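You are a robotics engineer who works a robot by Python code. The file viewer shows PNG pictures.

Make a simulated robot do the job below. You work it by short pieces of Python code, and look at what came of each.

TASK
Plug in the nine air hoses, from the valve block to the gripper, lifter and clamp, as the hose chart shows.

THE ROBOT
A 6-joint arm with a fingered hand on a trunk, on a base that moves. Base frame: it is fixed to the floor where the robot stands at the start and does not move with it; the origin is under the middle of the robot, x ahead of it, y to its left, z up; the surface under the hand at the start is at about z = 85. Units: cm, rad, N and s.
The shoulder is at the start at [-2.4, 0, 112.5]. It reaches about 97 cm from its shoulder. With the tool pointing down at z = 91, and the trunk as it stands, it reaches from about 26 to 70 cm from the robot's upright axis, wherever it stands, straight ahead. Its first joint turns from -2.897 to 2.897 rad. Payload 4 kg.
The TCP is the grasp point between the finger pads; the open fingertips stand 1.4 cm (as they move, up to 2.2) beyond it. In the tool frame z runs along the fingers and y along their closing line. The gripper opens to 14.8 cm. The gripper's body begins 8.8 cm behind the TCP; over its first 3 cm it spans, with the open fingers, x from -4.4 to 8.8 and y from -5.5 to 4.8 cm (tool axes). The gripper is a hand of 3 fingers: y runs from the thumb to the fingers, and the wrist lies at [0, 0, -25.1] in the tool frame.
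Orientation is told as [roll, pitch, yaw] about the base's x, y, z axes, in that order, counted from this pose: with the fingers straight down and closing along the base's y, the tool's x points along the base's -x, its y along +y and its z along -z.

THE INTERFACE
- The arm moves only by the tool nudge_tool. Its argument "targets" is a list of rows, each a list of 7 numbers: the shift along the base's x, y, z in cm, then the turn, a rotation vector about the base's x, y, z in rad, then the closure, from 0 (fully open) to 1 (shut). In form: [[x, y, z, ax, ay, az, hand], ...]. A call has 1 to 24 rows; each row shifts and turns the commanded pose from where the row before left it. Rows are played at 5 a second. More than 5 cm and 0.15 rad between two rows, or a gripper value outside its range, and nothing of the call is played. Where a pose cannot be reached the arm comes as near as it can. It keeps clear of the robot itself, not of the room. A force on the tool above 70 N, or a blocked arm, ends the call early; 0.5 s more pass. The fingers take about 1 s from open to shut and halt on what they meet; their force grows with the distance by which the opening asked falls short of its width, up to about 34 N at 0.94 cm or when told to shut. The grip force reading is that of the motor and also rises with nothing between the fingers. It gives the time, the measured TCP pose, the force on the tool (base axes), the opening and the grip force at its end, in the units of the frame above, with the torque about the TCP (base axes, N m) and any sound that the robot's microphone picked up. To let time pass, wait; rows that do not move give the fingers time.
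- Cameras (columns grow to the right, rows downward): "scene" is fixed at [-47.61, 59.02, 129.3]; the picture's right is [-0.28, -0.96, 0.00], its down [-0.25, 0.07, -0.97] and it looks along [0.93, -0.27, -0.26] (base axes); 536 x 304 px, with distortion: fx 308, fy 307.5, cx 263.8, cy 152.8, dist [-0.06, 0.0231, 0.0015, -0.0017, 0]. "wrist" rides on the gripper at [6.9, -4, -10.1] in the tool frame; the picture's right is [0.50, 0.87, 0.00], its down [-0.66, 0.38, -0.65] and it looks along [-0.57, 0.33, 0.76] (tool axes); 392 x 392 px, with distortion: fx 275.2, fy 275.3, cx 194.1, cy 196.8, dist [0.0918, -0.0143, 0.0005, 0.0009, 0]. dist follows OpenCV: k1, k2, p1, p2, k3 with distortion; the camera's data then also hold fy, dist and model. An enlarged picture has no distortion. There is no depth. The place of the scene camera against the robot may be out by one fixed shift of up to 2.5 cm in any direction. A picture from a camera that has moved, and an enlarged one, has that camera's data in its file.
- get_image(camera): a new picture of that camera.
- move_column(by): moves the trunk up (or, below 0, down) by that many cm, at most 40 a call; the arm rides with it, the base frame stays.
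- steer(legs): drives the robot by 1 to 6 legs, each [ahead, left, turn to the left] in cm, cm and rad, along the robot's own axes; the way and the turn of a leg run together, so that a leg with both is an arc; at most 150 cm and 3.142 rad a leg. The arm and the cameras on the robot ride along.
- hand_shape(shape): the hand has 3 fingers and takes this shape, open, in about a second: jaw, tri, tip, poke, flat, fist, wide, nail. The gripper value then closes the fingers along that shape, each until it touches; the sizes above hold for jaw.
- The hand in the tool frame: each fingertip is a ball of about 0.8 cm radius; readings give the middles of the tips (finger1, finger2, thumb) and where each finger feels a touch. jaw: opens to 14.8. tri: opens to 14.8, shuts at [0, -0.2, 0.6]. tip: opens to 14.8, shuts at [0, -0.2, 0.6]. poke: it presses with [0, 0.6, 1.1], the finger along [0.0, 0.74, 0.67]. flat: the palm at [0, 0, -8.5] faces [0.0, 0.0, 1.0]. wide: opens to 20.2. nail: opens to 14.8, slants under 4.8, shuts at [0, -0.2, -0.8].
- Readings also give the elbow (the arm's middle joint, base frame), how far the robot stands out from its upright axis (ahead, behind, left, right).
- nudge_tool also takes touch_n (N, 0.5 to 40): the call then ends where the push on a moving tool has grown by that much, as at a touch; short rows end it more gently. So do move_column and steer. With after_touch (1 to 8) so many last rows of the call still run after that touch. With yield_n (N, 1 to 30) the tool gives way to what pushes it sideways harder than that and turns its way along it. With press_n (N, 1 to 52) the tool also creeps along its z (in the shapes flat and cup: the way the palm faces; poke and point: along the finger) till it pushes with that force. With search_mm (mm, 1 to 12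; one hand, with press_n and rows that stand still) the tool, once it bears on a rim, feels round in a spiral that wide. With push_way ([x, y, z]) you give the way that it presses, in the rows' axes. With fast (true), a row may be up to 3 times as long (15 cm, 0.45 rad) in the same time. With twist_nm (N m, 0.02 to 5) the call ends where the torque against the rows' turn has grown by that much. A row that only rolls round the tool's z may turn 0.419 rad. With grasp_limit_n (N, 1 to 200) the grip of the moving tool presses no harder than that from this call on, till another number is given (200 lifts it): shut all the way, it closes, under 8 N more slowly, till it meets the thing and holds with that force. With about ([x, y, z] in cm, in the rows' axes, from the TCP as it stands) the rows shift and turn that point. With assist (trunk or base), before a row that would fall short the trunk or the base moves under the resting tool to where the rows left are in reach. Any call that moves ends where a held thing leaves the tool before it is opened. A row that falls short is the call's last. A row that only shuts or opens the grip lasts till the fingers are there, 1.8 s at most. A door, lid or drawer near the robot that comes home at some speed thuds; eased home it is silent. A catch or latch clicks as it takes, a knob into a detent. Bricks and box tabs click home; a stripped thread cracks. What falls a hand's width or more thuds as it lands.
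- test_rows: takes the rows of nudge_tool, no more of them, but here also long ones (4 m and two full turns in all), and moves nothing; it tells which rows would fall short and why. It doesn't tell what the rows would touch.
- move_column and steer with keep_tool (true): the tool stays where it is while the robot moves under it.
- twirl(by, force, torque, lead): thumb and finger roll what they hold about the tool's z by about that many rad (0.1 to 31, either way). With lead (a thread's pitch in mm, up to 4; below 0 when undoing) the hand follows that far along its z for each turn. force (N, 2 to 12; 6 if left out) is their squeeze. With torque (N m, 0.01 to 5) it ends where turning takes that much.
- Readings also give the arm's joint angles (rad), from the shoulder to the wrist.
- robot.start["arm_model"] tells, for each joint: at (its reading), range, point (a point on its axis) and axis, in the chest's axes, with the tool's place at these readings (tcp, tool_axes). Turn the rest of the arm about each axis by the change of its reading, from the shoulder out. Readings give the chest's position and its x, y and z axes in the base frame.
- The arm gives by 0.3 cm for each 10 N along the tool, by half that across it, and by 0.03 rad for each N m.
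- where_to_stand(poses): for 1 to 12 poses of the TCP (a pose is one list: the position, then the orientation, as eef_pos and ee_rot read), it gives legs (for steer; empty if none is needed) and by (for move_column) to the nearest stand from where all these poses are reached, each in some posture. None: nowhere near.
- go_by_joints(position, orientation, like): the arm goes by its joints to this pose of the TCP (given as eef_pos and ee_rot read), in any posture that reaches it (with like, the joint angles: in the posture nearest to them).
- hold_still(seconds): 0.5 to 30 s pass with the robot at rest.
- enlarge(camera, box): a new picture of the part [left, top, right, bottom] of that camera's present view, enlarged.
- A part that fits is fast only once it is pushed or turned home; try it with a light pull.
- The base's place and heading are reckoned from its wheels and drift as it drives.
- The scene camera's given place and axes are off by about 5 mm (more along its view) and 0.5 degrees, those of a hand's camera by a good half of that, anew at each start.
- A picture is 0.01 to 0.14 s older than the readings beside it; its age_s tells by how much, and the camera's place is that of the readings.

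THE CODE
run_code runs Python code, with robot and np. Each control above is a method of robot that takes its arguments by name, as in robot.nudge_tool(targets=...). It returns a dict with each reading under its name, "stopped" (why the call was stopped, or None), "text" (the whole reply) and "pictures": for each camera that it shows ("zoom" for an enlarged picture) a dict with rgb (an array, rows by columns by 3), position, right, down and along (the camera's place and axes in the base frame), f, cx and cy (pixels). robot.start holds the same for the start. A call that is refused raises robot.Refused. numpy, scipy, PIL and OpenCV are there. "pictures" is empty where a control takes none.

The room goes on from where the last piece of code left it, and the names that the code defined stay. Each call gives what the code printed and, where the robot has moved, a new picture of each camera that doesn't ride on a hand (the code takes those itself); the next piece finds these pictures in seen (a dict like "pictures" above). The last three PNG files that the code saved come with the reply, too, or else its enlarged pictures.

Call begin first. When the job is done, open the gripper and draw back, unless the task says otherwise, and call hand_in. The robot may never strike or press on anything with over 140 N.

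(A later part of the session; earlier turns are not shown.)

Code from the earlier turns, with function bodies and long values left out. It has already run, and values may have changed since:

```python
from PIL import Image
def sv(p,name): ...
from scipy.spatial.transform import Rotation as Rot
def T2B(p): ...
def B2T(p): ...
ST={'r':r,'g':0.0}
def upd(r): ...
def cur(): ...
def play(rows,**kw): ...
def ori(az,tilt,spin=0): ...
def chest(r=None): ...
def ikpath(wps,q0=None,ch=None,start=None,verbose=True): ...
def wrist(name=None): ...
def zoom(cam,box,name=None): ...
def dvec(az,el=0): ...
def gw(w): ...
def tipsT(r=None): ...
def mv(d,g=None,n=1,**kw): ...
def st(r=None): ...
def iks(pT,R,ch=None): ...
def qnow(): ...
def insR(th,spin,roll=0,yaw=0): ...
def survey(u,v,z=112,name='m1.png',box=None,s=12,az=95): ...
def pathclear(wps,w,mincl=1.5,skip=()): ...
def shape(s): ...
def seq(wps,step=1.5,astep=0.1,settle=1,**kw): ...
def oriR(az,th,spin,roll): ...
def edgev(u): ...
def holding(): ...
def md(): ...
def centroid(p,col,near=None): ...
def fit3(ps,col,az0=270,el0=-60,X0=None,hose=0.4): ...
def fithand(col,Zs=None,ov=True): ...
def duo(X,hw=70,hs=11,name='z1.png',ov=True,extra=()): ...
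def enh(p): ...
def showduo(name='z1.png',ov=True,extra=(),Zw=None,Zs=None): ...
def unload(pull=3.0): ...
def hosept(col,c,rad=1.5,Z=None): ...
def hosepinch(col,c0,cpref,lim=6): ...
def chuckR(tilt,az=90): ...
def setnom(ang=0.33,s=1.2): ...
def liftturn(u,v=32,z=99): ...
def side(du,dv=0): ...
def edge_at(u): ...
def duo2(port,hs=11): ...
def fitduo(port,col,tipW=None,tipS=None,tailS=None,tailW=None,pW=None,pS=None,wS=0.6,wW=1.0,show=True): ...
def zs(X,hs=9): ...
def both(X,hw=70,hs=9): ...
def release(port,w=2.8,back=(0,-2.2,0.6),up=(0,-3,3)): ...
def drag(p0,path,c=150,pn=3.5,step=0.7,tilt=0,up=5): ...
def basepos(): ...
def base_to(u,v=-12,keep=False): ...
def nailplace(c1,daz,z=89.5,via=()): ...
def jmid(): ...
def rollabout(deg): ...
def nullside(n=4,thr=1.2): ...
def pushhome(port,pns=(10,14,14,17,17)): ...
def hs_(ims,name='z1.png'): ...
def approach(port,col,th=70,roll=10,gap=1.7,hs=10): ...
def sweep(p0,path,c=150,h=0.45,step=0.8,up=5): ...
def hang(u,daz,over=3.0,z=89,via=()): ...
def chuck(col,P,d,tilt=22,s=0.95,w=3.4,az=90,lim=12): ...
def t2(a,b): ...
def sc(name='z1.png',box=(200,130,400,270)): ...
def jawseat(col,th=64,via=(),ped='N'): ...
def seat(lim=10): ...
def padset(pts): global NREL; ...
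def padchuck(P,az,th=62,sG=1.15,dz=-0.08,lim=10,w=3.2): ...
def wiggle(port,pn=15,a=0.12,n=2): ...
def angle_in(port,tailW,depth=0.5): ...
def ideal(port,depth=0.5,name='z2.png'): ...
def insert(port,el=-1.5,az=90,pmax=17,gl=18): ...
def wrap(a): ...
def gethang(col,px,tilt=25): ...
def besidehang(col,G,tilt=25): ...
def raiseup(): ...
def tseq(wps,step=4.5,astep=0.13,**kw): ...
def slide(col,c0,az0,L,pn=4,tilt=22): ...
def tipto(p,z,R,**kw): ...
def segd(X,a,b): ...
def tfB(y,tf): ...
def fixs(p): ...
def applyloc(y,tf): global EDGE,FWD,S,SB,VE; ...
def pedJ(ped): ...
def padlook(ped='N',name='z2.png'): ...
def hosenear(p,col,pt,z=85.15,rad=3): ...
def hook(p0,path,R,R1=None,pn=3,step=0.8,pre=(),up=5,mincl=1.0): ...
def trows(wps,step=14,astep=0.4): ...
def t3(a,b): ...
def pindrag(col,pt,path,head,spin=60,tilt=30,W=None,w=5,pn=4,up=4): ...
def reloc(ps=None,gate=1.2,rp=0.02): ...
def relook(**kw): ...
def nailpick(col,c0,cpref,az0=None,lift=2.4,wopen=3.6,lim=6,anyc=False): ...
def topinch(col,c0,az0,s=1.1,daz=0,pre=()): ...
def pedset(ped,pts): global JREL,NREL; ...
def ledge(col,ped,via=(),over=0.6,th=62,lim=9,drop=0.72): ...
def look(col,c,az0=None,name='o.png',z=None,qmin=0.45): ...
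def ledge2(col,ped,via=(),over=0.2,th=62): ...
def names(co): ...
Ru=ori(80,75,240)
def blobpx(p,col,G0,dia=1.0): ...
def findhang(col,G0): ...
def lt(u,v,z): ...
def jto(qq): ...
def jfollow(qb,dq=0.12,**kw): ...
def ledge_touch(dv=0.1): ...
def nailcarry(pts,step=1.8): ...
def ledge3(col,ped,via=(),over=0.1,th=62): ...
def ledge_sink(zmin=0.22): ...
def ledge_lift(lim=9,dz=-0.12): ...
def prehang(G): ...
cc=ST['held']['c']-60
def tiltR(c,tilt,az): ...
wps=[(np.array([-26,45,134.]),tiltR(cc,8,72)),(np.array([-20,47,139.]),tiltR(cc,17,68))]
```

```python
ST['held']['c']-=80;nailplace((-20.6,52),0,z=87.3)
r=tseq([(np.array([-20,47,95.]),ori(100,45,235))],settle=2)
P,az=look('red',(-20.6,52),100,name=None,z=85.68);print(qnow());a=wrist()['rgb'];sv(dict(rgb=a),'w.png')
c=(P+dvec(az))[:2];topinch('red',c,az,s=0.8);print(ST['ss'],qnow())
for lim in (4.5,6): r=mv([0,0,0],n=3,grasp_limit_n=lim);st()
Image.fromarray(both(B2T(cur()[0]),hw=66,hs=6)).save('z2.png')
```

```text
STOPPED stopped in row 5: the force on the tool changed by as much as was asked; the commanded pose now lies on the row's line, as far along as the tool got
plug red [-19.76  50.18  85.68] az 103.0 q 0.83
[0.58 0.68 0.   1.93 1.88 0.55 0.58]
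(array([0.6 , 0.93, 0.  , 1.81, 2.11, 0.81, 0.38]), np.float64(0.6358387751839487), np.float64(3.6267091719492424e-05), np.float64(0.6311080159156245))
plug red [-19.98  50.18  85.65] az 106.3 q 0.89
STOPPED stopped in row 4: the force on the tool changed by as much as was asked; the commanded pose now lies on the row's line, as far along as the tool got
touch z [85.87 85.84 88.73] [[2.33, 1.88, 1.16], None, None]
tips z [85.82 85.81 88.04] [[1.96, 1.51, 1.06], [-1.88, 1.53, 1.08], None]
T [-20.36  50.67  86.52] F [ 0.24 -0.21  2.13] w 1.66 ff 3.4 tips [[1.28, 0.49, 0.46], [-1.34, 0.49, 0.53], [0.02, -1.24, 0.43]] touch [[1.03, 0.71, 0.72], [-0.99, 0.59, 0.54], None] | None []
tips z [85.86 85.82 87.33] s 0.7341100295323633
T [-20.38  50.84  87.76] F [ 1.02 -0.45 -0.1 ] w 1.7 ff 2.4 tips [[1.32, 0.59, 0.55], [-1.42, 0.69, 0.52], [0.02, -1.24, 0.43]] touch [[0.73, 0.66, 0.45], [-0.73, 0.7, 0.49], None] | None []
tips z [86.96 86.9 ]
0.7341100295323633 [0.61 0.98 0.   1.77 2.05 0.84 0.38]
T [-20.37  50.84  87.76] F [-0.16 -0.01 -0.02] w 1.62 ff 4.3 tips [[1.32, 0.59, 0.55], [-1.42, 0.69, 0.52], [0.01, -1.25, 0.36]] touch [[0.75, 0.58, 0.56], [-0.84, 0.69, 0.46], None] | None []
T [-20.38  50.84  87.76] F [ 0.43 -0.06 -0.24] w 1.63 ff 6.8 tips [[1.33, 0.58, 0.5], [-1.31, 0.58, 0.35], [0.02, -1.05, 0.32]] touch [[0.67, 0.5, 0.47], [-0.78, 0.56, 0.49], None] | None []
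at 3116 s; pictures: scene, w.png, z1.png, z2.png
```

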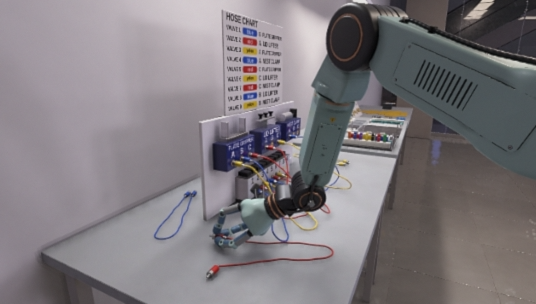

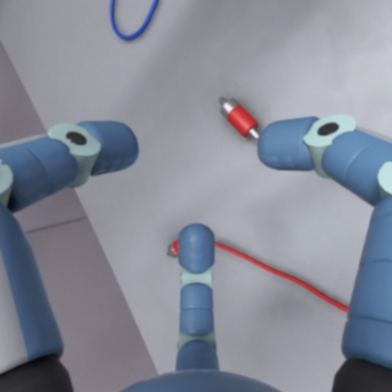

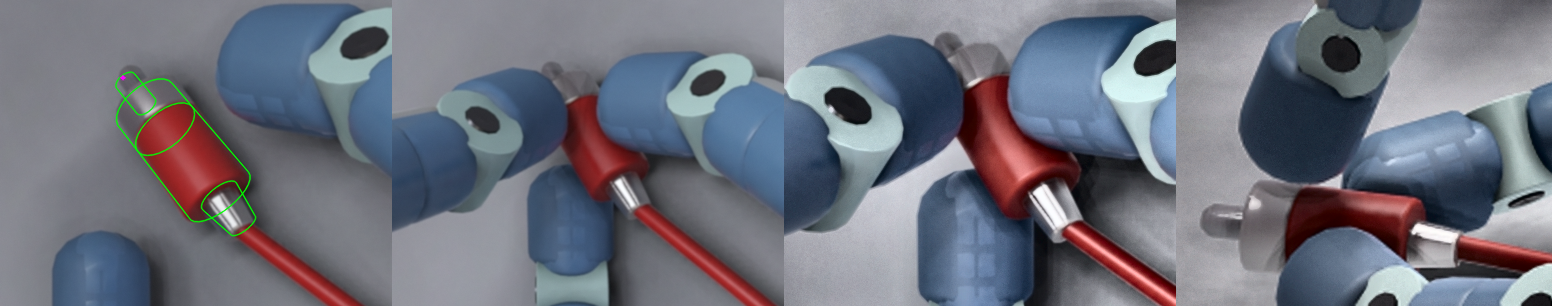

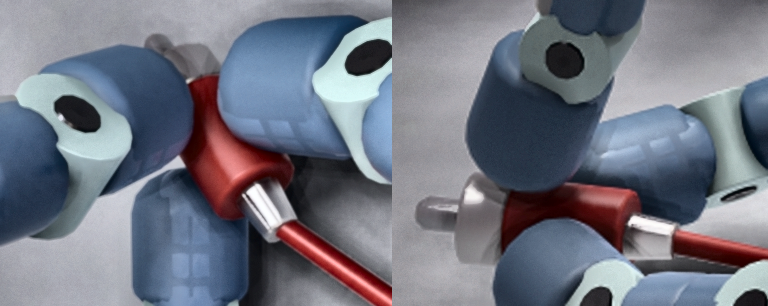

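```python
for p_,R in [(np.array([-20,50,97.]),ori(103,58,240)),(np.array([-18,50,108.]),ori(98,60,240)),(np.array([-11,50,115.5]),ori(92,62,240))]:
    pathclear([(p_,R)],2,mincl=1);r=seq([(p_,R)],step=2.0,astep=0.08,settle=0);st()
    if not holding(): raise Exception('lost')
ST['ss']=0.75;ledge3('red','G');ledge_touch(0.0)
```

```text
T [-19.87  49.78  97.15] F [-0.36 -0.82 -0.2 ] w 1.63 ff 6.0 tips [[1.33, 0.58, 0.5], [-1.31, 0.58, 0.35], [0.02, -1.05, 0.32]] touch [[0.64, 0.43, 0.47], [-0.79, 0.51, 0.52], None] | None []
T [-18.12  49.96 107.96] F [ 0.44  0.1  -0.7 ] w 1.63 ff 5.7 tips [[1.33, 0.58, 0.5], [-1.31, 0.58, 0.35], [0.13, -1.04, 0.27]] touch [[0.71, 0.42, 0.53], [-0.76, 0.55, 0.51], None] | None []
T [-10.77  50.05 115.32] F [-0.7   0.07  0.7 ] w 1.63 ff 5.4 tips [[1.33, 0.58, 0.5], [-1.31, 0.58, 0.35], [0.13, -1.04, 0.27]] touch [[0.72, 0.5, 0.46], [-0.77, 0.56, 0.5], None] | None []
T [ -5.38  58.47 115.96] F [-0.2  -0.01 -0.3 ] w 1.63 ff 6.3 tips [[1.33, 0.58, 0.5], [-1.31, 0.58, 0.35], [0.13, -1.04, 0.27]] touch [[0.69, 0.53, 0.48], [-0.89, 0.57, 0.47], None] | None []
tips-M [[ 1.36  0.27  1.75]
 [-1.28  0.13  1.82]
 [ 0.16  0.83  3.29]]
[ 0.07 -0.13  1.43] Fz 0.1 1.63
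[ 0.02 -0.06  1.49] Fz -0.3 1.63
[-0.01 -0.14  1.16] Fz -0.4 1.63
[-0.03 -0.01  1.08] Fz -0.5 1.63
[-0.02  0.02  0.9 ] Fz -0.2 1.63
[0.05 0.07 0.79] Fz -0.4 1.63
T [ -5.1   58.41 114.97] F [-0.16 -0.04 -0.38] w 1.63 ff 5.6 tips [[1.33, 0.58, 0.5], [-1.31, 0.58, 0.35], [0.13, -1.04, 0.27]] touch [[0.68, 0.51, 0.53], [-0.84, 0.58, 0.46], None] | None []
at 3128 s; pictures: scene, z2.png
```

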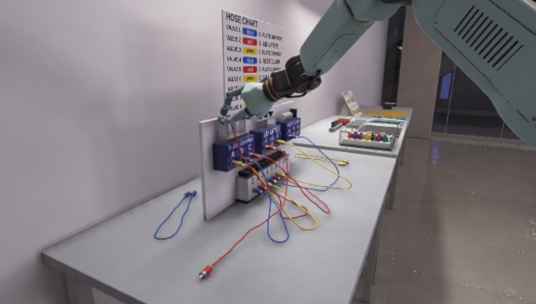

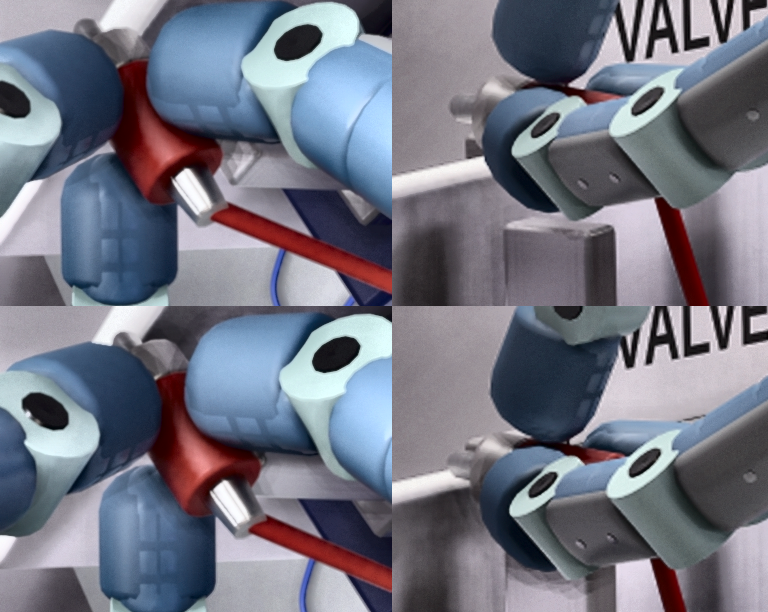

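```python
M=ST['M'];J=ST['J']
for k in range(6):
    r=play([list(T2B([0,0,-0.1]))+[0,0,0,ST['g']]]+[[0,0,0,0,0,0,ST['g']]]*2);mz=(tipsT()[:2].mean(0)-M);Fz=B2T(r['mean force'])[2];print(mz,'Fz %.1f'%Fz,[t is not None for t in r['touch']])
    if not holding() or Fz>1.0: break
if holding() and Fz>1.0:
    dzc=min(0,mz[2]-0.75);print('top lower by',dzc);ST['M']=M+[0,0,dzc];ST['J']=J+[0,0,dzc];ledge_sink()
```

```text
[-0.16  0.09  0.64] Fz 0.5 [True, True, True]
[-0.17 -0.02  0.82] Fz 1.6 [True, True, True]
top lower by 0
STOPPED stopped in row 1: the held thing left the tool; the commanded pose is now the measured one
T [ -5.16  58.3  114.73] F [ 0.6  -0.28  2.16] w 1.75 ff 2.4 tips [[1.37, 0.6, 0.56], [-1.45, 0.57, 0.54], [0.04, -1.37, 0.39]] touch [[0.6, 0.56, 0.58], [-0.82, 0.63, 0.51], None] | stopped in row 1: the held thing left the tool; the commanded pose is now the measured one []
[[ 1.35  0.09  0.47]
 [-1.47  0.07  0.5 ]
 [ 0.02  0.86  2.29]] [ 0.6  -0.28  2.16]
[-0.14  0.05  0.23] F [-0.27 -0.55  1.6 ] 1.81 [[1.37, 0.6, 0.56], [-1.36, 0.72, 0.49], [0.04, -1.37, 0.39]] [True, True, True]
[0.16 0.03 0.17] F [-0.26  0.06  1.06] 1.8 [[1.32, 0.59, 0.44], [-1.36, 0.72, 0.49], [0.04, -1.37, 0.39]] [True, True, True]
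at 3132 s; pictures: scene, z2.png
```

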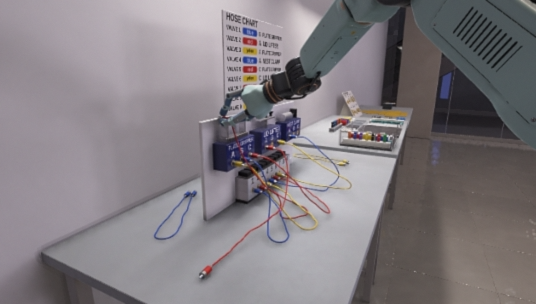

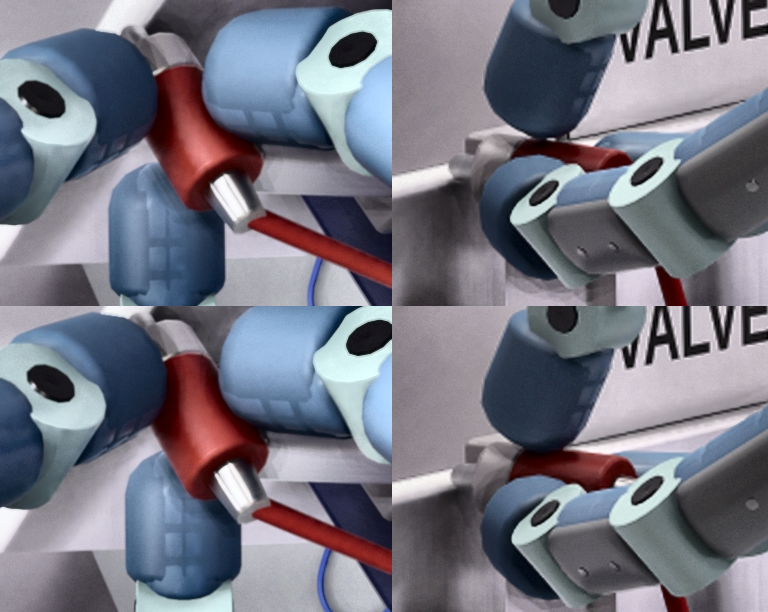

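```python
ledge_lift(dz=-0.2)
```

```text
[[ 1.38  0.03  0.15]
 [-1.39  0.04  0.07]
 [ 0.07  1.04  1.92]] [ 0.04 -0.14  3.14]
T [ -5.07  58.34 114.36] F [-0.22 -0.29  2.66] w 1.71 ff 4.7 tips [[1.33, 0.48, 0.57], [-1.45, 0.65, 0.5], [0.02, -1.45, 0.51]] touch [[0.75, 0.27, 0.47], [-0.82, 0.36, 0.42], [0.0, -0.84, 0.84]] | None []
T [ -4.97  58.37 114.41] F [ 0.02 -0.5   2.1 ] w 1.65 ff 8.8 tips [[1.26, 0.52, 0.49], [-1.31, 0.51, 0.4], [-0.01, -1.31, 0.31]] touch [[0.7, 0.27, 0.39], [-0.81, 0.35, 0.44], [0.02, -0.78, 0.69]] | None []
T [ -5.01  58.03 115.27] F [0.21 0.69 0.  ] w 1.61 ff 8.6 tips [[1.26, 0.52, 0.49], [-1.31, 0.51, 0.4], [0.0, -1.16, 0.46]] touch [[0.67, 0.34, 0.36], [-0.78, 0.41, 0.38], [-0.02, -0.68, 0.6]] | None []
T [ -4.98  52.15 117.31] F [-0.7   0.07  0.2 ] w 1.57 ff 9.3 tips [[1.26, 0.52, 0.49], [-1.33, 0.49, 0.5], [0.0, -1.16, 0.46]] touch [[0.77, 0.26, 0.43], [-0.75, 0.29, 0.36], [-0.06, -0.75, 0.62]] | None []
at 3138 s; pictures: scene, z2.png
```

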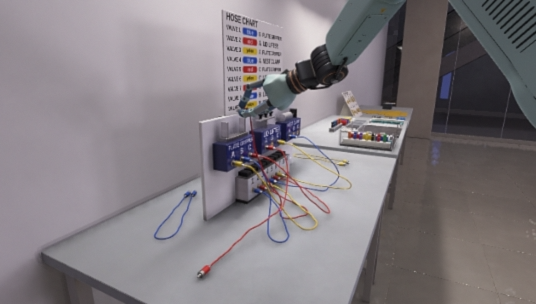

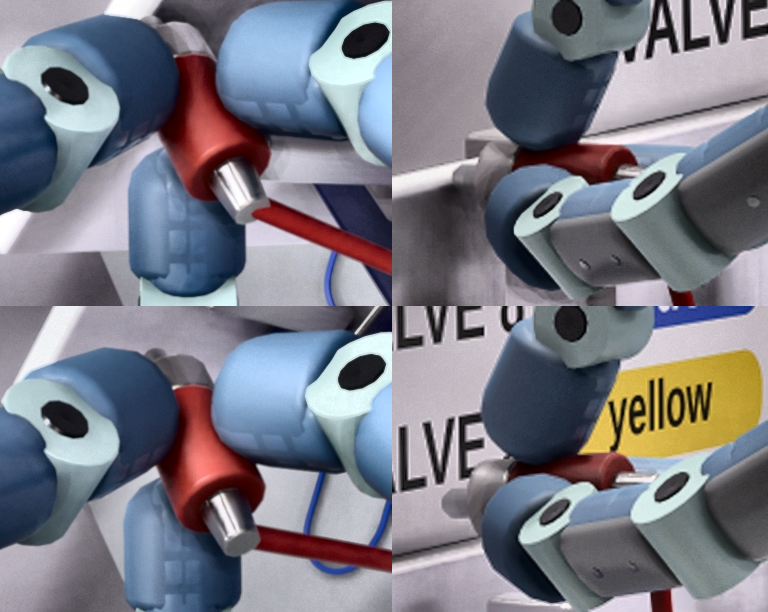

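```python
setnom(0.2,0.9)
wps=[(np.array([-12,45,128.]),ori(85,68,240)),(np.array([-18,41,141.]),Ru),(np.array([-16,36,156.]),Ru)];print(ikpath(wps));print(pathclear(wps,1.5))
r=tseq(wps,step=1.8,settle=3);st();r=upd(robot.hold_still(seconds=2));sc('s1.png',[150,60,390,300])
```

```text
q [0.77 0.15 0.   1.93 1.75 0.63 1.13] margin 0.63 err 0.000 minq6 0.63 elbow [-35.59  -0.7  152.74] wrist [-14.03  21.84 137.39]
  q [ 0.69 -0.17  0.    2.    1.65  0.47  1.4 ] margin 0.57 err 0.000 minq6 0.47 elbow [-43.53  -9.56 154.47] wrist [-22.45  17.2  147.48]
  q [ 0.87 -0.22  0.    1.62  1.08  0.75  2.07] margin 0.57 err 0.000 minq6 0.47 elbow [-45.39 -10.62 154.35] wrist [-20.45  12.2  162.49]
(array([ 0.87, -0.22,  0.  ,  1.62,  1.08,  0.75,  2.07]), np.float64(0.5682383051374496), np.float64(6.929100292693492e-05), np.float64(0.46998352030014257))
(5.12, 'G', 'tip')
STOPPED stopped in row 10: the held thing left the tool; the commanded pose is now the measured one
SHORT by 30.67147080357016
T [-11.67  45.8  127.26] F [ 0.11 -0.29  0.4 ] w 0.16 ff 0.0 tips [[0.8, 0.35, 0.64], [-0.8, 0.55, 0.59], [0.0, -0.92, 0.58]] touch None | stopped in row 10: the held thing left the tool; the commanded pose is now the measured one ['heard: thud']
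at 3142 s; pictures: scene, s1.png
```

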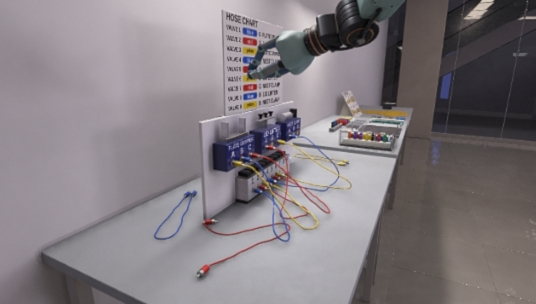

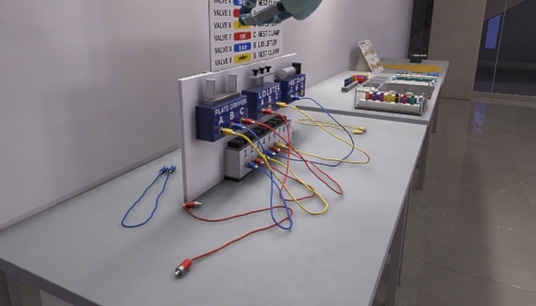

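```python
survey(-20,34,z=114,box=(-48,15,14,70),az=95)
```

```text
blue []
red [(-31.78, 47.16)]
yellow []
at 3145 s; pictures: scene, m1.png
```

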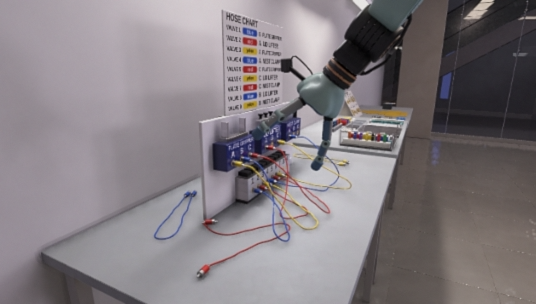

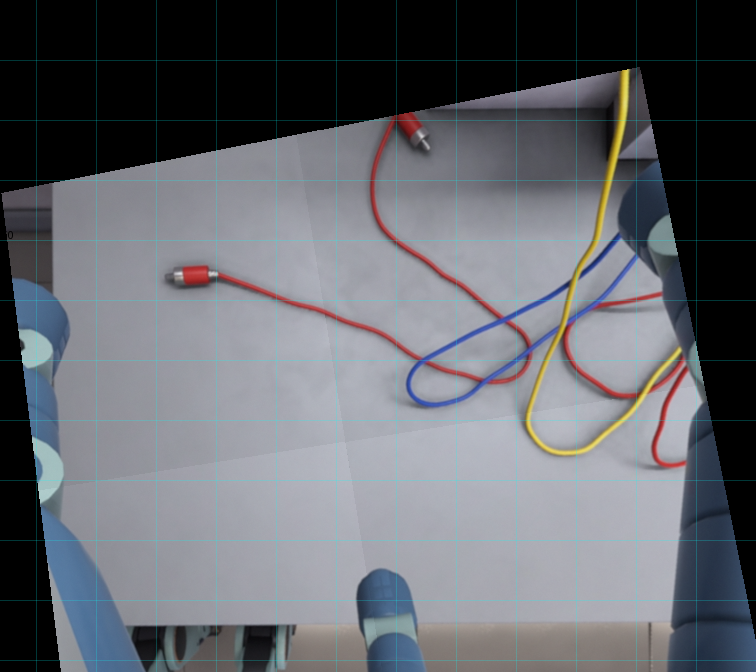

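```python
wps=[(np.array([-28,42,108.]),ori(170,10,190)),(np.array([-31,45,100.]),ori(268,0,180))];print(ikpath(wps));pathclear(wps,8);r=tseq(wps,settle=0)
P,az,c=nailpick('red',(-31.8,47.2),270,az0=183);print(P,az,c)
```

```text
q [0.38 0.49 0.   1.54 0.22 1.09 0.41] margin 0.45 err 0.000 minq6 0.62 elbow [-34.94  11.48 146.72] wrist [-23.71  41.25 132.69]
  q [ 0.23  0.62  0.    1.54  0.02  0.91 -1.22] margin 0.45 err 0.000 minq6 0.62 elbow [-37.16  16.04 143.3 ] wrist [-30.99  45.   125.07]
(array([ 0.23,  0.62,  0.  ,  1.54,  0.02,  0.91, -1.22]), np.float64(0.45182264554566975), np.float64(2.3997539818937605e-06), np.float64(0.6242750843290861))
plug red [-30.64  47.37  85.68] az 178.4 q 0.89
STOPPED stopped in row 7: the force on the tool changed by as much as was asked; the commanded pose now lies on the row's line, as far along as the tool got
touch z [85.78 85.83 85.83] [[1.71, 1.35, 0.04], None, None]
T [-31.96  46.98  87.15] F [-0.45  0.54  0.  ] w 1.51 ff 5.6 tips [[1.15, 0.62, -1.04], [-1.2, 0.65, -0.9], [0.0, -1.46, -1.04]] touch [[0.7, 0.57, -0.89], [-1.04, 0.5, -0.85], [-0.38, -1.09, -1.02]] | None []
[-30.64  47.37  85.68] 178.3900572450816 268.3900572450816
at 3163 s; pictures: scene, z1.png
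```

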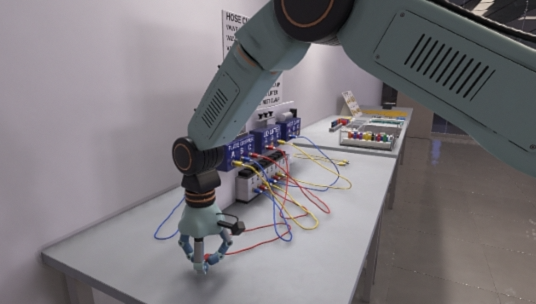

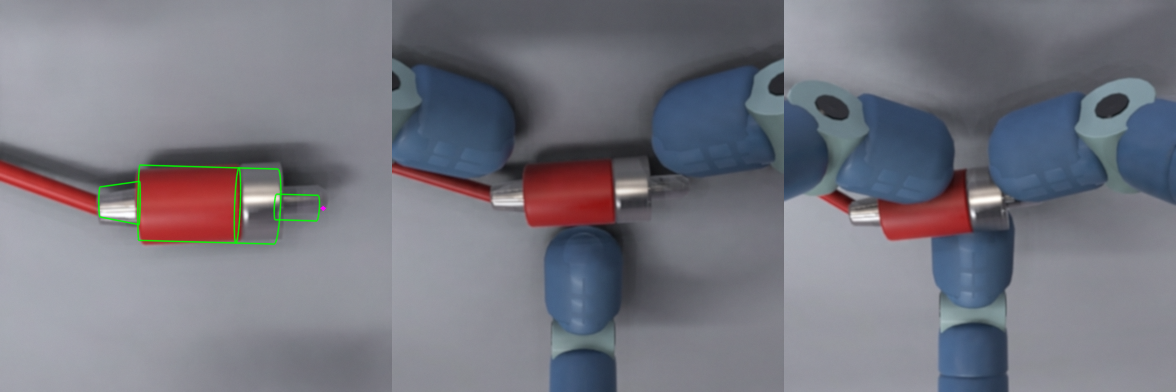

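```python
ims=[]
for p_ in [(-40,44,91,-10),(-39,42,106,-30),(-33,42,120,-50)]:
    nailcarry([p_],step=1.3);ims.append(zoom('scene',[150,120,390,300])['rgb'][:,60:476])
hs_(ims,'z1.png')
```

```text
(20.36, 'panel', 'wrist')
T [-40.16  43.9   90.78] F [0.09 0.99 0.5 ] w 1.49 ff 5.7 tips [[1.15, 0.62, -1.04], [-1.15, 0.55, -0.88], [-0.04, -1.51, -0.95]] touch [[0.73, 0.67, -0.87], [-1.0, 0.4, -0.91], [-0.4, -1.21, -0.99]] | None []
(27.22, 'panel', 'pip')
T [-38.86  42.09 106.1 ] F [-0.9  0.3  0.4] w 1.49 ff 5.7 tips [[1.24, 0.63, -0.84], [-1.2, 0.65, -1.07], [-0.04, -1.51, -0.95]] touch [[0.7, 0.61, -0.96], [-0.96, 0.38, -0.87], [-0.44, -1.18, -0.91]] | None []
(24.04, 'G', 'pip')
T [-33.01  41.96 120.06] F [ 0.09  0.2  -0.3 ] w 1.46 ff 6.2 tips [[1.24, 0.63, -0.84], [-1.24, 0.62, -0.87], [0.03, -1.47, -0.8]] touch [[0.66, 0.57, -0.96], [-0.99, 0.54, -0.88], [-0.42, -1.08, -0.88]] | None []
at 3170 s; pictures: scene, z1.png
```

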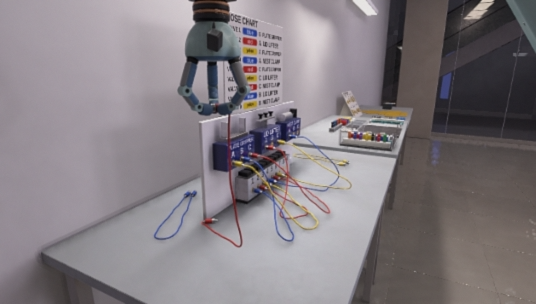

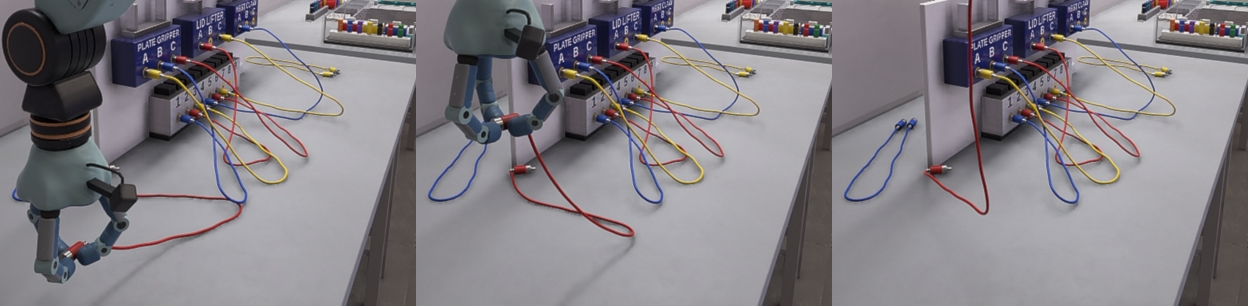

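```python
cc=ST['held']['c']-80
wps=[(np.array([-27,41,133.]),tiltR(cc,5,72)),(np.array([-24,38,143.]),tiltR(cc,14,68)),(np.array([-24,33,151.]),tiltR(cc,18,66))];print(ikpath(wps),pathclear(wps,3))
r=seq(wps,step=1.0,astep=0.06,settle=4);st();r=upd(robot.hold_still(seconds=2));st();sc('s1.png',[150,90,390,300])
```

```text
q [0.33 0.31 0.   1.08 0.02 1.6  0.08] margin 0.41 err 0.000 minq6 1.37 elbow [-37.6    6.51 150.24] wrist [-27.67  38.92 157.97]
  q [0.41 0.23 0.   0.92 0.03 1.69 0.  ] margin 0.32 err 0.000 minq6 1.37 elbow [-37.51   3.49 151.58] wrist [-26.27  32.38 167.33]
  q [ 0.46  0.18  0.    0.73  0.04  1.85 -0.04] margin 0.15 err 0.000 minq6 1.37 elbow [-37.69   1.67 152.27] wrist [-27.15  25.92 174.84]
(array([ 0.46,  0.18,  0.  ,  0.73,  0.04,  1.85, -0.04]), np.float64(0.15341807685966535), np.float64(1.8976003338714223e-05), np.float64(1.3711626138219368)) (24.22, 'G', 'pip')
T [-24.03  32.93 150.85] F [ 0.11 -0.09 -0.22] w 1.5 ff 5.6 tips [[1.18, 0.62, -1.05], [-1.24, 0.62, -0.87], [0.03, -1.47, -0.8]] touch [[0.66, 0.57, -0.99], [-1.03, 0.42, -0.96], [-0.34, -1.04, -0.9]] | None []
T [-24.01  32.95 150.82] F [ 0.16  0.01 -0.35] w 1.45 ff 5.3 tips [[1.15, 0.56, -0.88], [-1.22, 0.78, -0.89], [0.03, -1.47, -0.8]] touch [[0.66, 0.71, -1.0], [-0.93, 0.49, -0.94], [-0.44, -1.06, -0.95]] | None []
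at 3184 s; pictures: scene, s1.png
```

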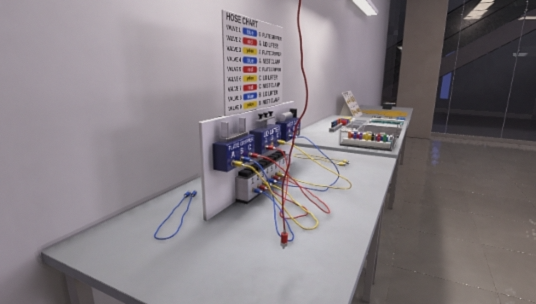

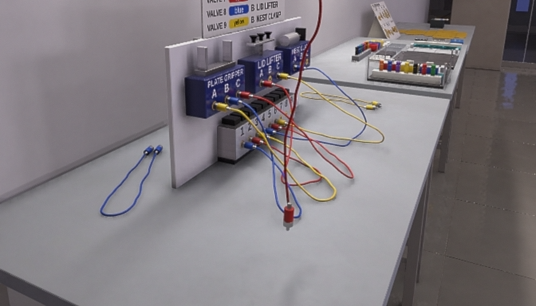

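```python
wps=[(np.array([-24,31,155.]),tiltR(cc,22,66))];print(ikpath(wps),pathclear(wps,3));r=seq(wps,step=0.7,astep=0.03,settle=2)
base_to(21,-9.5);st();r=upd(robot.hold_still(seconds=2));st();sc('s1.png',[250,60,430,240])
```

```text
q [ 0.49  0.17  0.    0.61  0.05  1.92 -0.06] margin 0.09 err 0.000 minq6 1.87 elbow [-37.51   1.33 152.36] wrist [-27.81  22.42 178.24]
(array([ 0.49,  0.17,  0.  ,  0.61,  0.05,  1.92, -0.06]), np.float64(0.08999713046370728), np.float64(4.53468946229799e-05), np.float64(1.8739859358427529)) (35.05, 'chart', 'dip')
base [19.64 -9.14] 0.919 None
T [ 36.99  31.8  155.24] F [-0.57  0.69 -0.9 ] w 1.47 ff 6.2 tips [[1.07, 0.58, -1.03], [-1.24, 0.59, -0.92], [0.03, -1.47, -0.8]] touch [[0.67, 0.57, -0.96], [-1.09, 0.58, -0.93], [-0.4, -1.16, -0.89]] | None []
T [ 36.97  31.79 155.25] F [ 0.24  0.01 -0.28] w 1.48 ff 5.6 tips [[1.14, 0.56, -0.99], [-1.24, 0.59, -0.92], [0.03, -1.47, -0.8]] touch [[0.73, 0.71, -1.07], [-0.96, 0.49, -0.82], [-0.42, -1.22, -0.9]] | None []
at 3195 s; pictures: scene, s1.png
```

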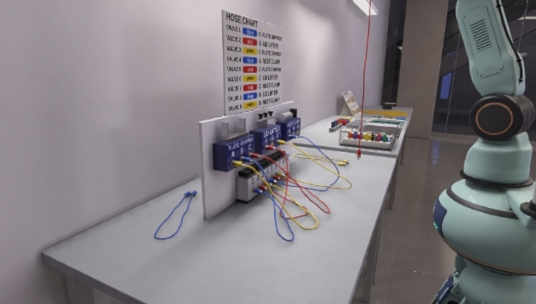

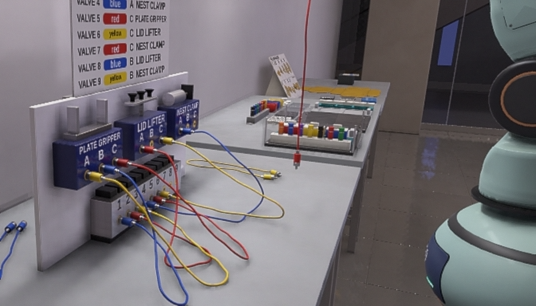

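```python
base_to(28,-9.5)
wps=[(np.array([54,39,150.]),tiltR(cc,26,60)),(np.array([56,43,145.]),tiltR(cc,26,60))];print(ikpath(wps),pathclear(wps,3));r=seq(wps,step=0.8,astep=0.04,settle=8);st()
wps=[(np.array([56,38,140.]),tiltR(cc,14,60)),(np.array([55,30,131.]),tiltR(cc,2,60)),(np.array([53,28,122.]),tiltR(cc,0,60))];print(ikpath(wps,verbose=False),pathclear(wps,3));r=seq(wps,step=1.2,astep=0.05,settle=0);st()
nailcarry([(50,33,109,-82),(48,41,96,-86),(47.5,46.5,87.5,-89)],step=1.5);sc('s1.png',[270,110,420,220])
```

```text
base [27.62 -9.77] 0.925 None
  q [ 0.58  0.35  0.    0.55  0.03  1.72 -0.13] margin 0.13 err 0.000 minq6 1.72 elbow [ 36.02   6.38 149.75] wrist [ 48.51  29.48 172.53]
  q [ 0.57  0.39  0.    0.66  0.03  1.57 -0.13] margin 0.13 err 0.000 minq6 1.57 elbow [ 36.56   7.62 148.95] wrist [ 50.51  33.48 167.53]
(array([ 0.57,  0.39,  0.  ,  0.66,  0.03,  1.57, -0.13]), np.float64(0.12840093569333333), np.float64(2.7497008972624572e-05), np.float64(1.5715065188335493)) (17.94, 'chart', 'pip')
T [ 55.66  42.96 144.92] F [ 0.11 -0.09 -0.55] w 1.49 ff 6.6 tips [[1.22, 0.56, -0.95], [-1.24, 0.59, -0.92], [0.01, -1.51, -0.86]] touch [[0.66, 0.67, -0.95], [-1.01, 0.4, -0.95], [-0.37, -1.19, -0.98]] | None []
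(array([ 0.66,  0.15,  0.  ,  1.64,  0.04,  1.3 , -0.25]), np.float64(0.3624508262041204), np.float64(2.6864782011502336e-05), np.float64(1.2968403191449667)) (18.57, 'chart', 'pip')
T [ 52.9   27.95 122.03] F [-0.23  0.59 -0.2 ] w 1.48 ff 6.4 tips [[1.19, 0.51, -0.94], [-1.24, 0.59, -0.92], [0.01, -1.43, -1.0]] touch [[0.68, 0.63, -0.99], [-1.0, 0.43, -0.9], [-0.41, -1.04, -0.88]] | None []
(4.47, 'N', 'wrist')
T [47.76 46.43 87.38] F [ 0.64  0.79 -0.4 ] w 1.49 ff 6.3 tips [[1.23, 0.59, -0.91], [-1.19, 0.57, -1.04], [-0.01, -1.38, -1.06]] touch [[0.7, 0.67, -0.95], [-0.97, 0.37, -0.89], [-0.4, -1.15, -1.02]] | None []
at 3217 s; pictures: scene, s1.png
```

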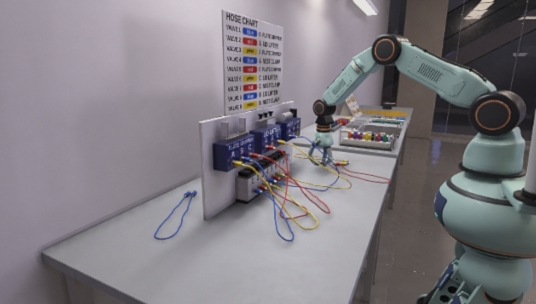

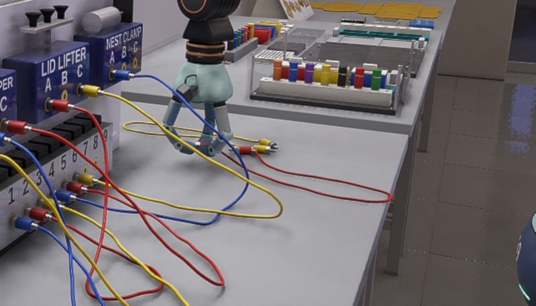

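```python
ST['held']['c']-=89;nailplace((47.5,47),0,z=87.3)
shape('tri');r=tseq([(np.array([47,42,100.]),ori(95,45,235)),(np.array([48,42,107.]),insR(70,240,5))],settle=2);mv([0,0,0],g=gw(2),n=3);relook();sv(wrist(),'w.png')
r=tseq([(np.array([47,44,115.]),ori(90,60,240))],settle=1);padlook('N');print(qnow())
```

```text
reloc ['NC', 'V9'] of 2 shift [-1.22  0.45 -0.02] rot deg -0.22 rms 0.73
NOT applied
[0.56 0.29 0.   2.14 2.26 0.63 0.58]
at 3240 s; pictures: scene, w.png, z2.png
```

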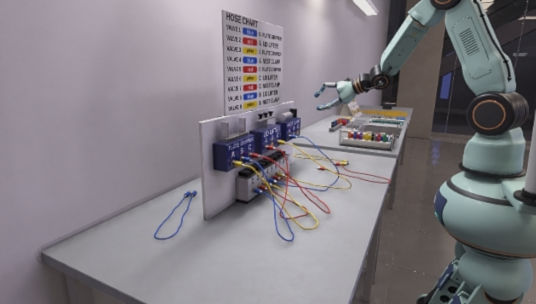

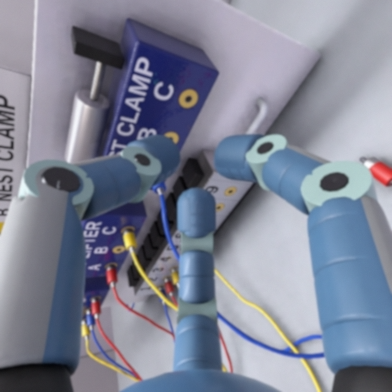

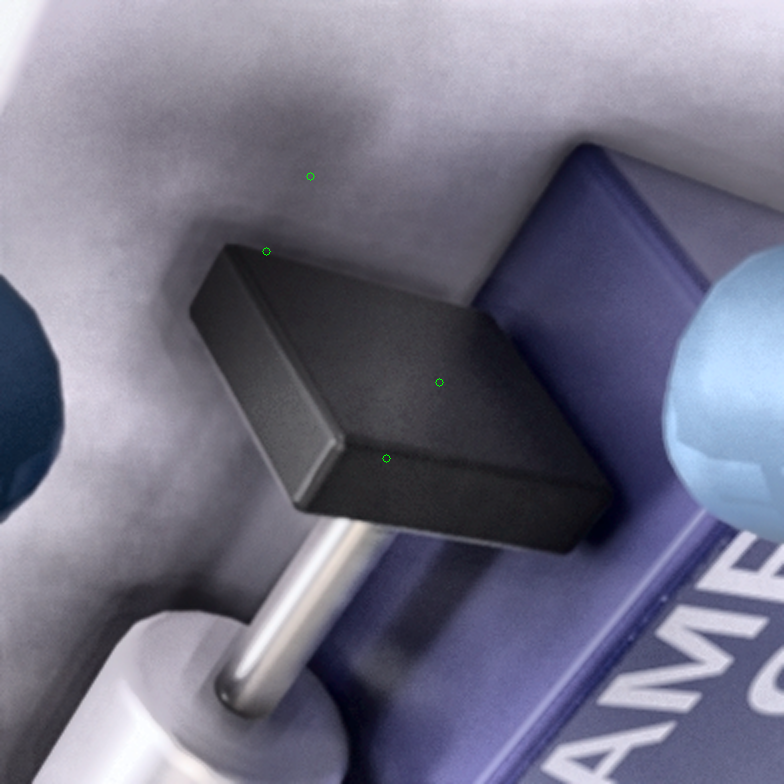

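```python
r=tseq([(np.array([46,40,106.]),insR(68,240,5))],settle=1);mv([0,0,0],g=0,n=5);relook()
pedset('N',[(297,508),(344,438),(190,313),(230,243)])
mv([0,0,0],g=gw(6),n=3);r=tseq([(np.array([47.5,42,95.]),ori(93,45,235))],settle=2)
P,az=look('red',(47,47),92,name=None,z=85.68);hs_([ST['ov'],wrist()['rgb']],'z1.png');print(qnow())
```

```text
reloc ['LB', 'NB', 'NC', 'V7', 'V8', 'V9'] of 6 shift [-1.22  0.71 -0.18] rot deg 0.78 rms 0.74
TH -38.93 V5 [20.05 56.3  89.12] edge 17.15
[[ 46.22  57.11 111.58]
 [ 47.1   57.1  111.58]
 [ 46.22  60.08 111.58]
 [ 47.11  60.07 111.58]] shift [0.03 0.01 0.  ]
plug red [48.72 44.41 85.68] az 97.0 q 0.69
[0.58 0.61 0.   2.15 2.22 0.57 0.32]
at 3247 s; pictures: scene, z1.png
```

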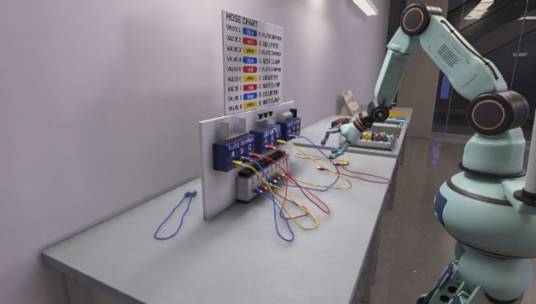

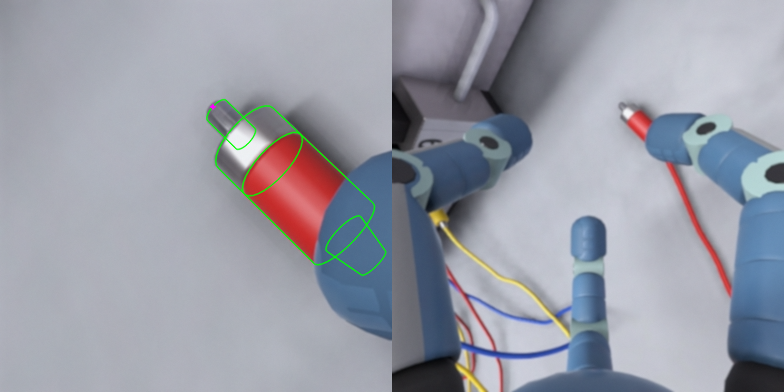

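```python
survey(52,32,z=106,box=(30,75,14,60),az=90)
```

```text
blue []
red [(48.49, 45.52), (58.45, 40.95)]
yellow [(60.08, 39.01), (64.1, 38.74)]
at 3250 s; pictures: scene, m1.png
```

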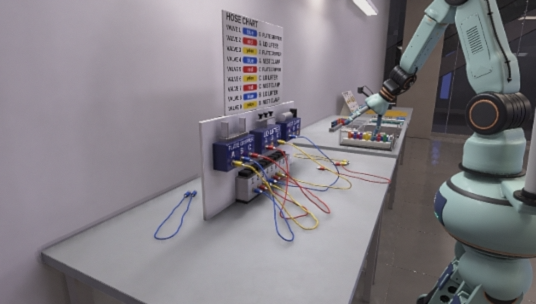

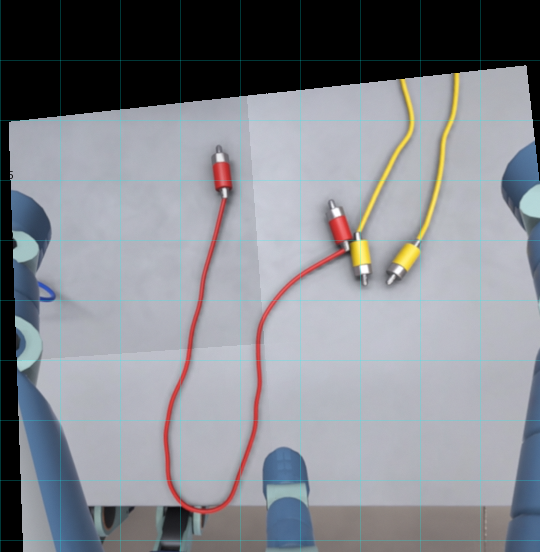

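```python
topinch('red',(48.5,45.5),95,s=0.85);print(ST['ss'],qnow())
for lim in (4.5,6): r=mv([0,0,0],n=3,grasp_limit_n=lim);st()
if not holding(): raise Exception('lost')
for p_,R in [(np.array([48,45,95.]),ori(93,58,240)),(np.array([47.5,46,104.]),ori(91,60,240)),(np.array([47,49,114.]),ori(90,62,240))]:
    pathclear([(p_,R)],2,mincl=1);r=seq([(p_,R)],step=2.0,astep=0.08,settle=0);st()
    if not holding(): raise Exception('lost')
ledge3('red','N');ledge_touch(0.0)
```

```text
(array([0.6 , 0.86, 0.  , 2.06, 2.39, 0.89, 0.17]), np.float64(0.3020604723436766), np.float64(3.781543809975707e-06), np.float64(0.485974369294816))
plug red [48.56 44.42 85.65] az 92.8 q 0.89
STOPPED stopped in row 5: the force on the tool changed by as much as was asked; the commanded pose now lies on the row's line, as far along as the tool got
touch z [85.89 86.04 88.73] [[2.33, 1.83, 1.18], [-2.35, 1.75, 1.09], None]
tips z [86.01 85.97 88.22] [[1.89, 1.51, 1.16], [-1.89, 1.53, 1.05], None]
T [48.46 45.11 86.67] F [ 0.04 -0.34  2.71] w 1.03 ff 0.0 tips [[1.33, 0.57, 0.57], [-1.49, 0.6, 0.62], [0.0, -1.43, 0.73]] touch [[1.1, 0.9, 0.89], [-1.19, 0.86, 0.89], None] | None []
tips z [85.89 85.82 87.48] s 0.8730550333584217
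T [48.38 45.17 87.8 ] F [ 0.03 -0.36  0.3 ] w 1.08 ff 0.1 tips [[1.3, 0.93, 0.74], [-1.28, 0.96, 0.68], [0.0, -1.43, 0.73]] touch [[0.73, 1.11, 0.71], [-0.77, 0.96, 0.75], None] | None []
tips z [86.62 86.62]
0.8730550333584217 [0.58 0.91 0.   2.06 2.48 0.92 0.12]
T [48.37 45.18 87.83] F [-0.17 -0.09  0.02] w 1.15 ff 0.0 tips [[1.25, 0.63, 0.62], [-1.31, 0.72, 0.61], [0.0, -1.43, 0.73]] touch [[0.71, 0.79, 0.75], [-0.75, 0.8, 0.66], None] | None []
T [48.37 45.18 87.83] F [ 0.14 -0.24  0.22] w 1.1 ff 0.0 tips [[1.25, 0.63, 0.62], [-1.31, 0.72, 0.61], [0.0, -1.43, 0.73]] touch [[0.65, 0.84, 0.62], [-0.68, 0.71, 0.68], None] | None []
T [48.08 45.16 94.49] F [-0.77  0.79  0.7 ] w 1.06 ff 0.0 tips [[1.25, 0.63, 0.62], [-1.31, 0.72, 0.61], [0.0, -1.43, 0.73]] touch [[0.74, 0.8, 0.63], [-0.77, 0.71, 0.65], None] | None []
T [ 47.46  45.87 104.48] F [-0.57 -0.72 -0.4 ] w 1.07 ff 0.1 tips [[1.25, 0.63, 0.62], [-1.31, 0.72, 0.61], [0.0, -1.43, 0.73]] touch [[0.69, 0.83, 0.57], [-0.8, 0.81, 0.78], None] | None []
T [ 47.07  48.97 113.75] F [-0.21  0.73 -0.2 ] w 1.15 ff 0.1 tips [[1.25, 0.63, 0.62], [-1.31, 0.72, 0.61], [0.0, -1.43, 0.73]] touch [[0.68, 0.79, 0.54], [-0.68, 0.79, 0.48], None] | None []
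T [ 46.8   57.71 114.26] F [ 0.12  0.03 -0.38] w 1.01 ff 0.0 tips [[1.2, 0.65, 0.56], [-1.31, 0.72, 0.61], [0.0, -1.43, 0.73]] touch [[0.72, 0.83, 0.72], [-0.74, 0.79, 0.74], None] | None []
tips-M [[ 1.28  0.03  1.83]
 [-1.23  0.03  1.8 ]
 [-0.05  1.12  3.63]]
[0.01 0.01 1.86] Fz -0.4 1.11
[-0.03  0.13  1.55] Fz -0.3 1.11
[-0.01 -0.29  1.38] Fz -0.5 1.17
[-0.05  0.1   1.15] Fz -0.6 1.11
[-0.07 -0.16  1.23] Fz -0.1 1.04
[0.1  0.02 0.85] Fz 0.1 1.06
[-0.05  0.11  0.89] Fz 1.9 1.12
T [ 46.49  57.73 113.31] F [0.35 0.23 1.88] w 1.12 ff 0.1 tips [[1.4, 0.55, 0.61], [-1.17, 0.7, 0.63], [0.0, -1.43, 0.73]] touch [[0.85, 0.7, 0.57], [-0.74, 0.72, 0.59], None] | None []
at 3281 s; pictures: scene, z1.png, z2.png
```

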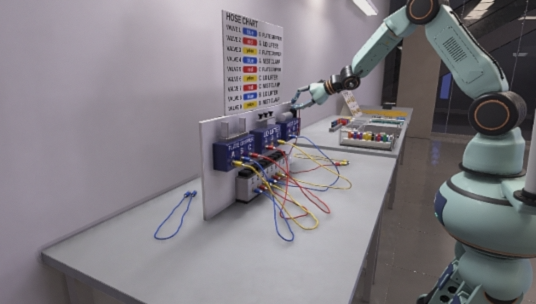

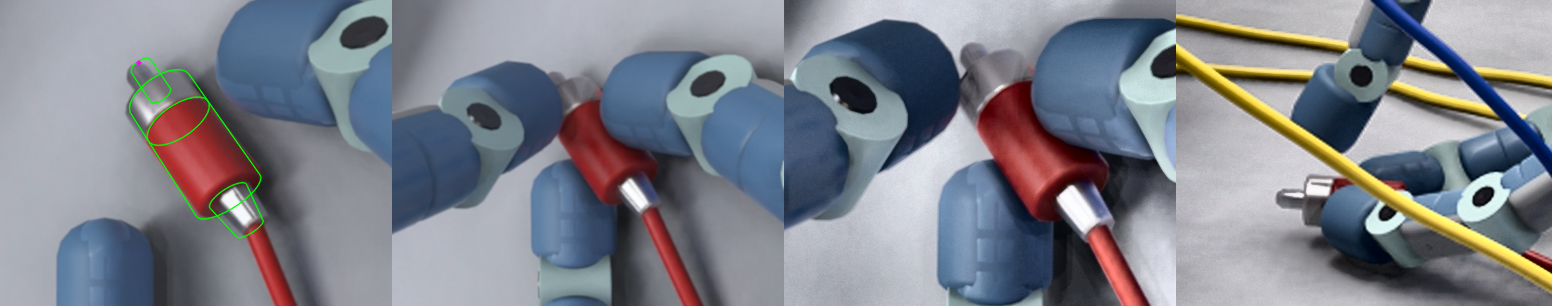

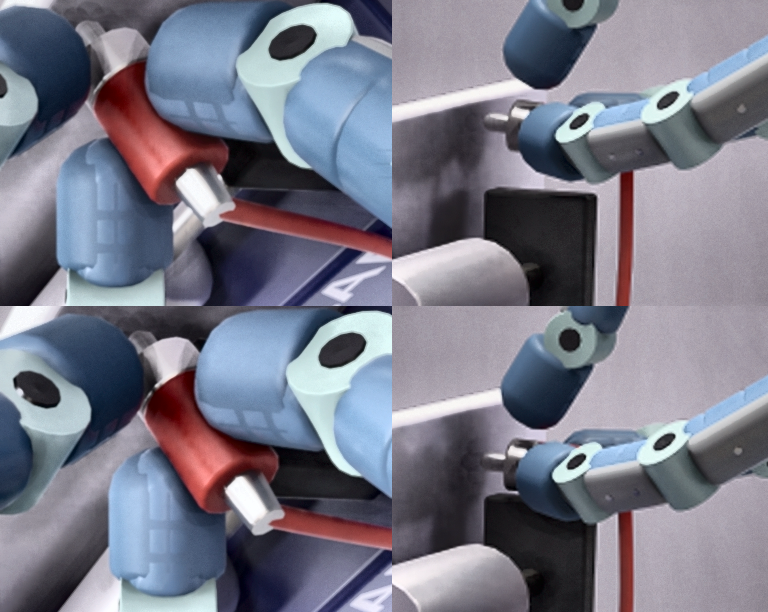

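```python
M=ST['M'];J=ST['J']
for k in range(7):
    r=play([list(T2B([0,0,-0.15]))+[0,0,0,ST['g']]]+[[0,0,0,0,0,0,ST['g']]]*2,grasp_limit_n=2.5);mz=(tipsT()[:2].mean(0)-M);Fz=B2T(r['mean force']);ft=np.array(r['fingertips']);print(mz,'F',Fz,'gap %.2f'%(ft[0,0]-ft[1,0]),r['gripper_width'],r['fingertips'],r.get('touch'))
    if not holding() or Fz[2]>5.5 or mz[2]<0.15: break
st();hs_([both(J+[0,0,0.9],hw=66,hs=6)],'z2.png')
```

```text
[-0.06  0.15  0.85] F [0.79 0.38 3.12] gap 2.57 1.12 [[1.4, 0.55, 0.61], [-1.17, 0.7, 0.63], [0.0, -1.43, 0.73]] [[0.72, 0.65, 0.55], [-0.72, 0.72, 0.58], None]
[-0.08  0.2   0.83] F [0.6  0.77 5.74] gap 2.65 1.13 [[1.4, 0.55, 0.61], [-1.25, 0.59, 0.57], [0.0, -1.43, 0.73]] [[0.82, 0.61, 0.6], [-0.7, 0.68, 0.62], None]
T [ 46.5   57.82 113.19] F [0.6  0.77 5.74] w 1.13 ff 0.0 tips [[1.4, 0.55, 0.61], [-1.25, 0.59, 0.57], [0.0, -1.43, 0.73]] touch [[0.82, 0.61, 0.6], [-0.7, 0.68, 0.62], None] | None []
at 3283 s; pictures: scene, z2.png
```

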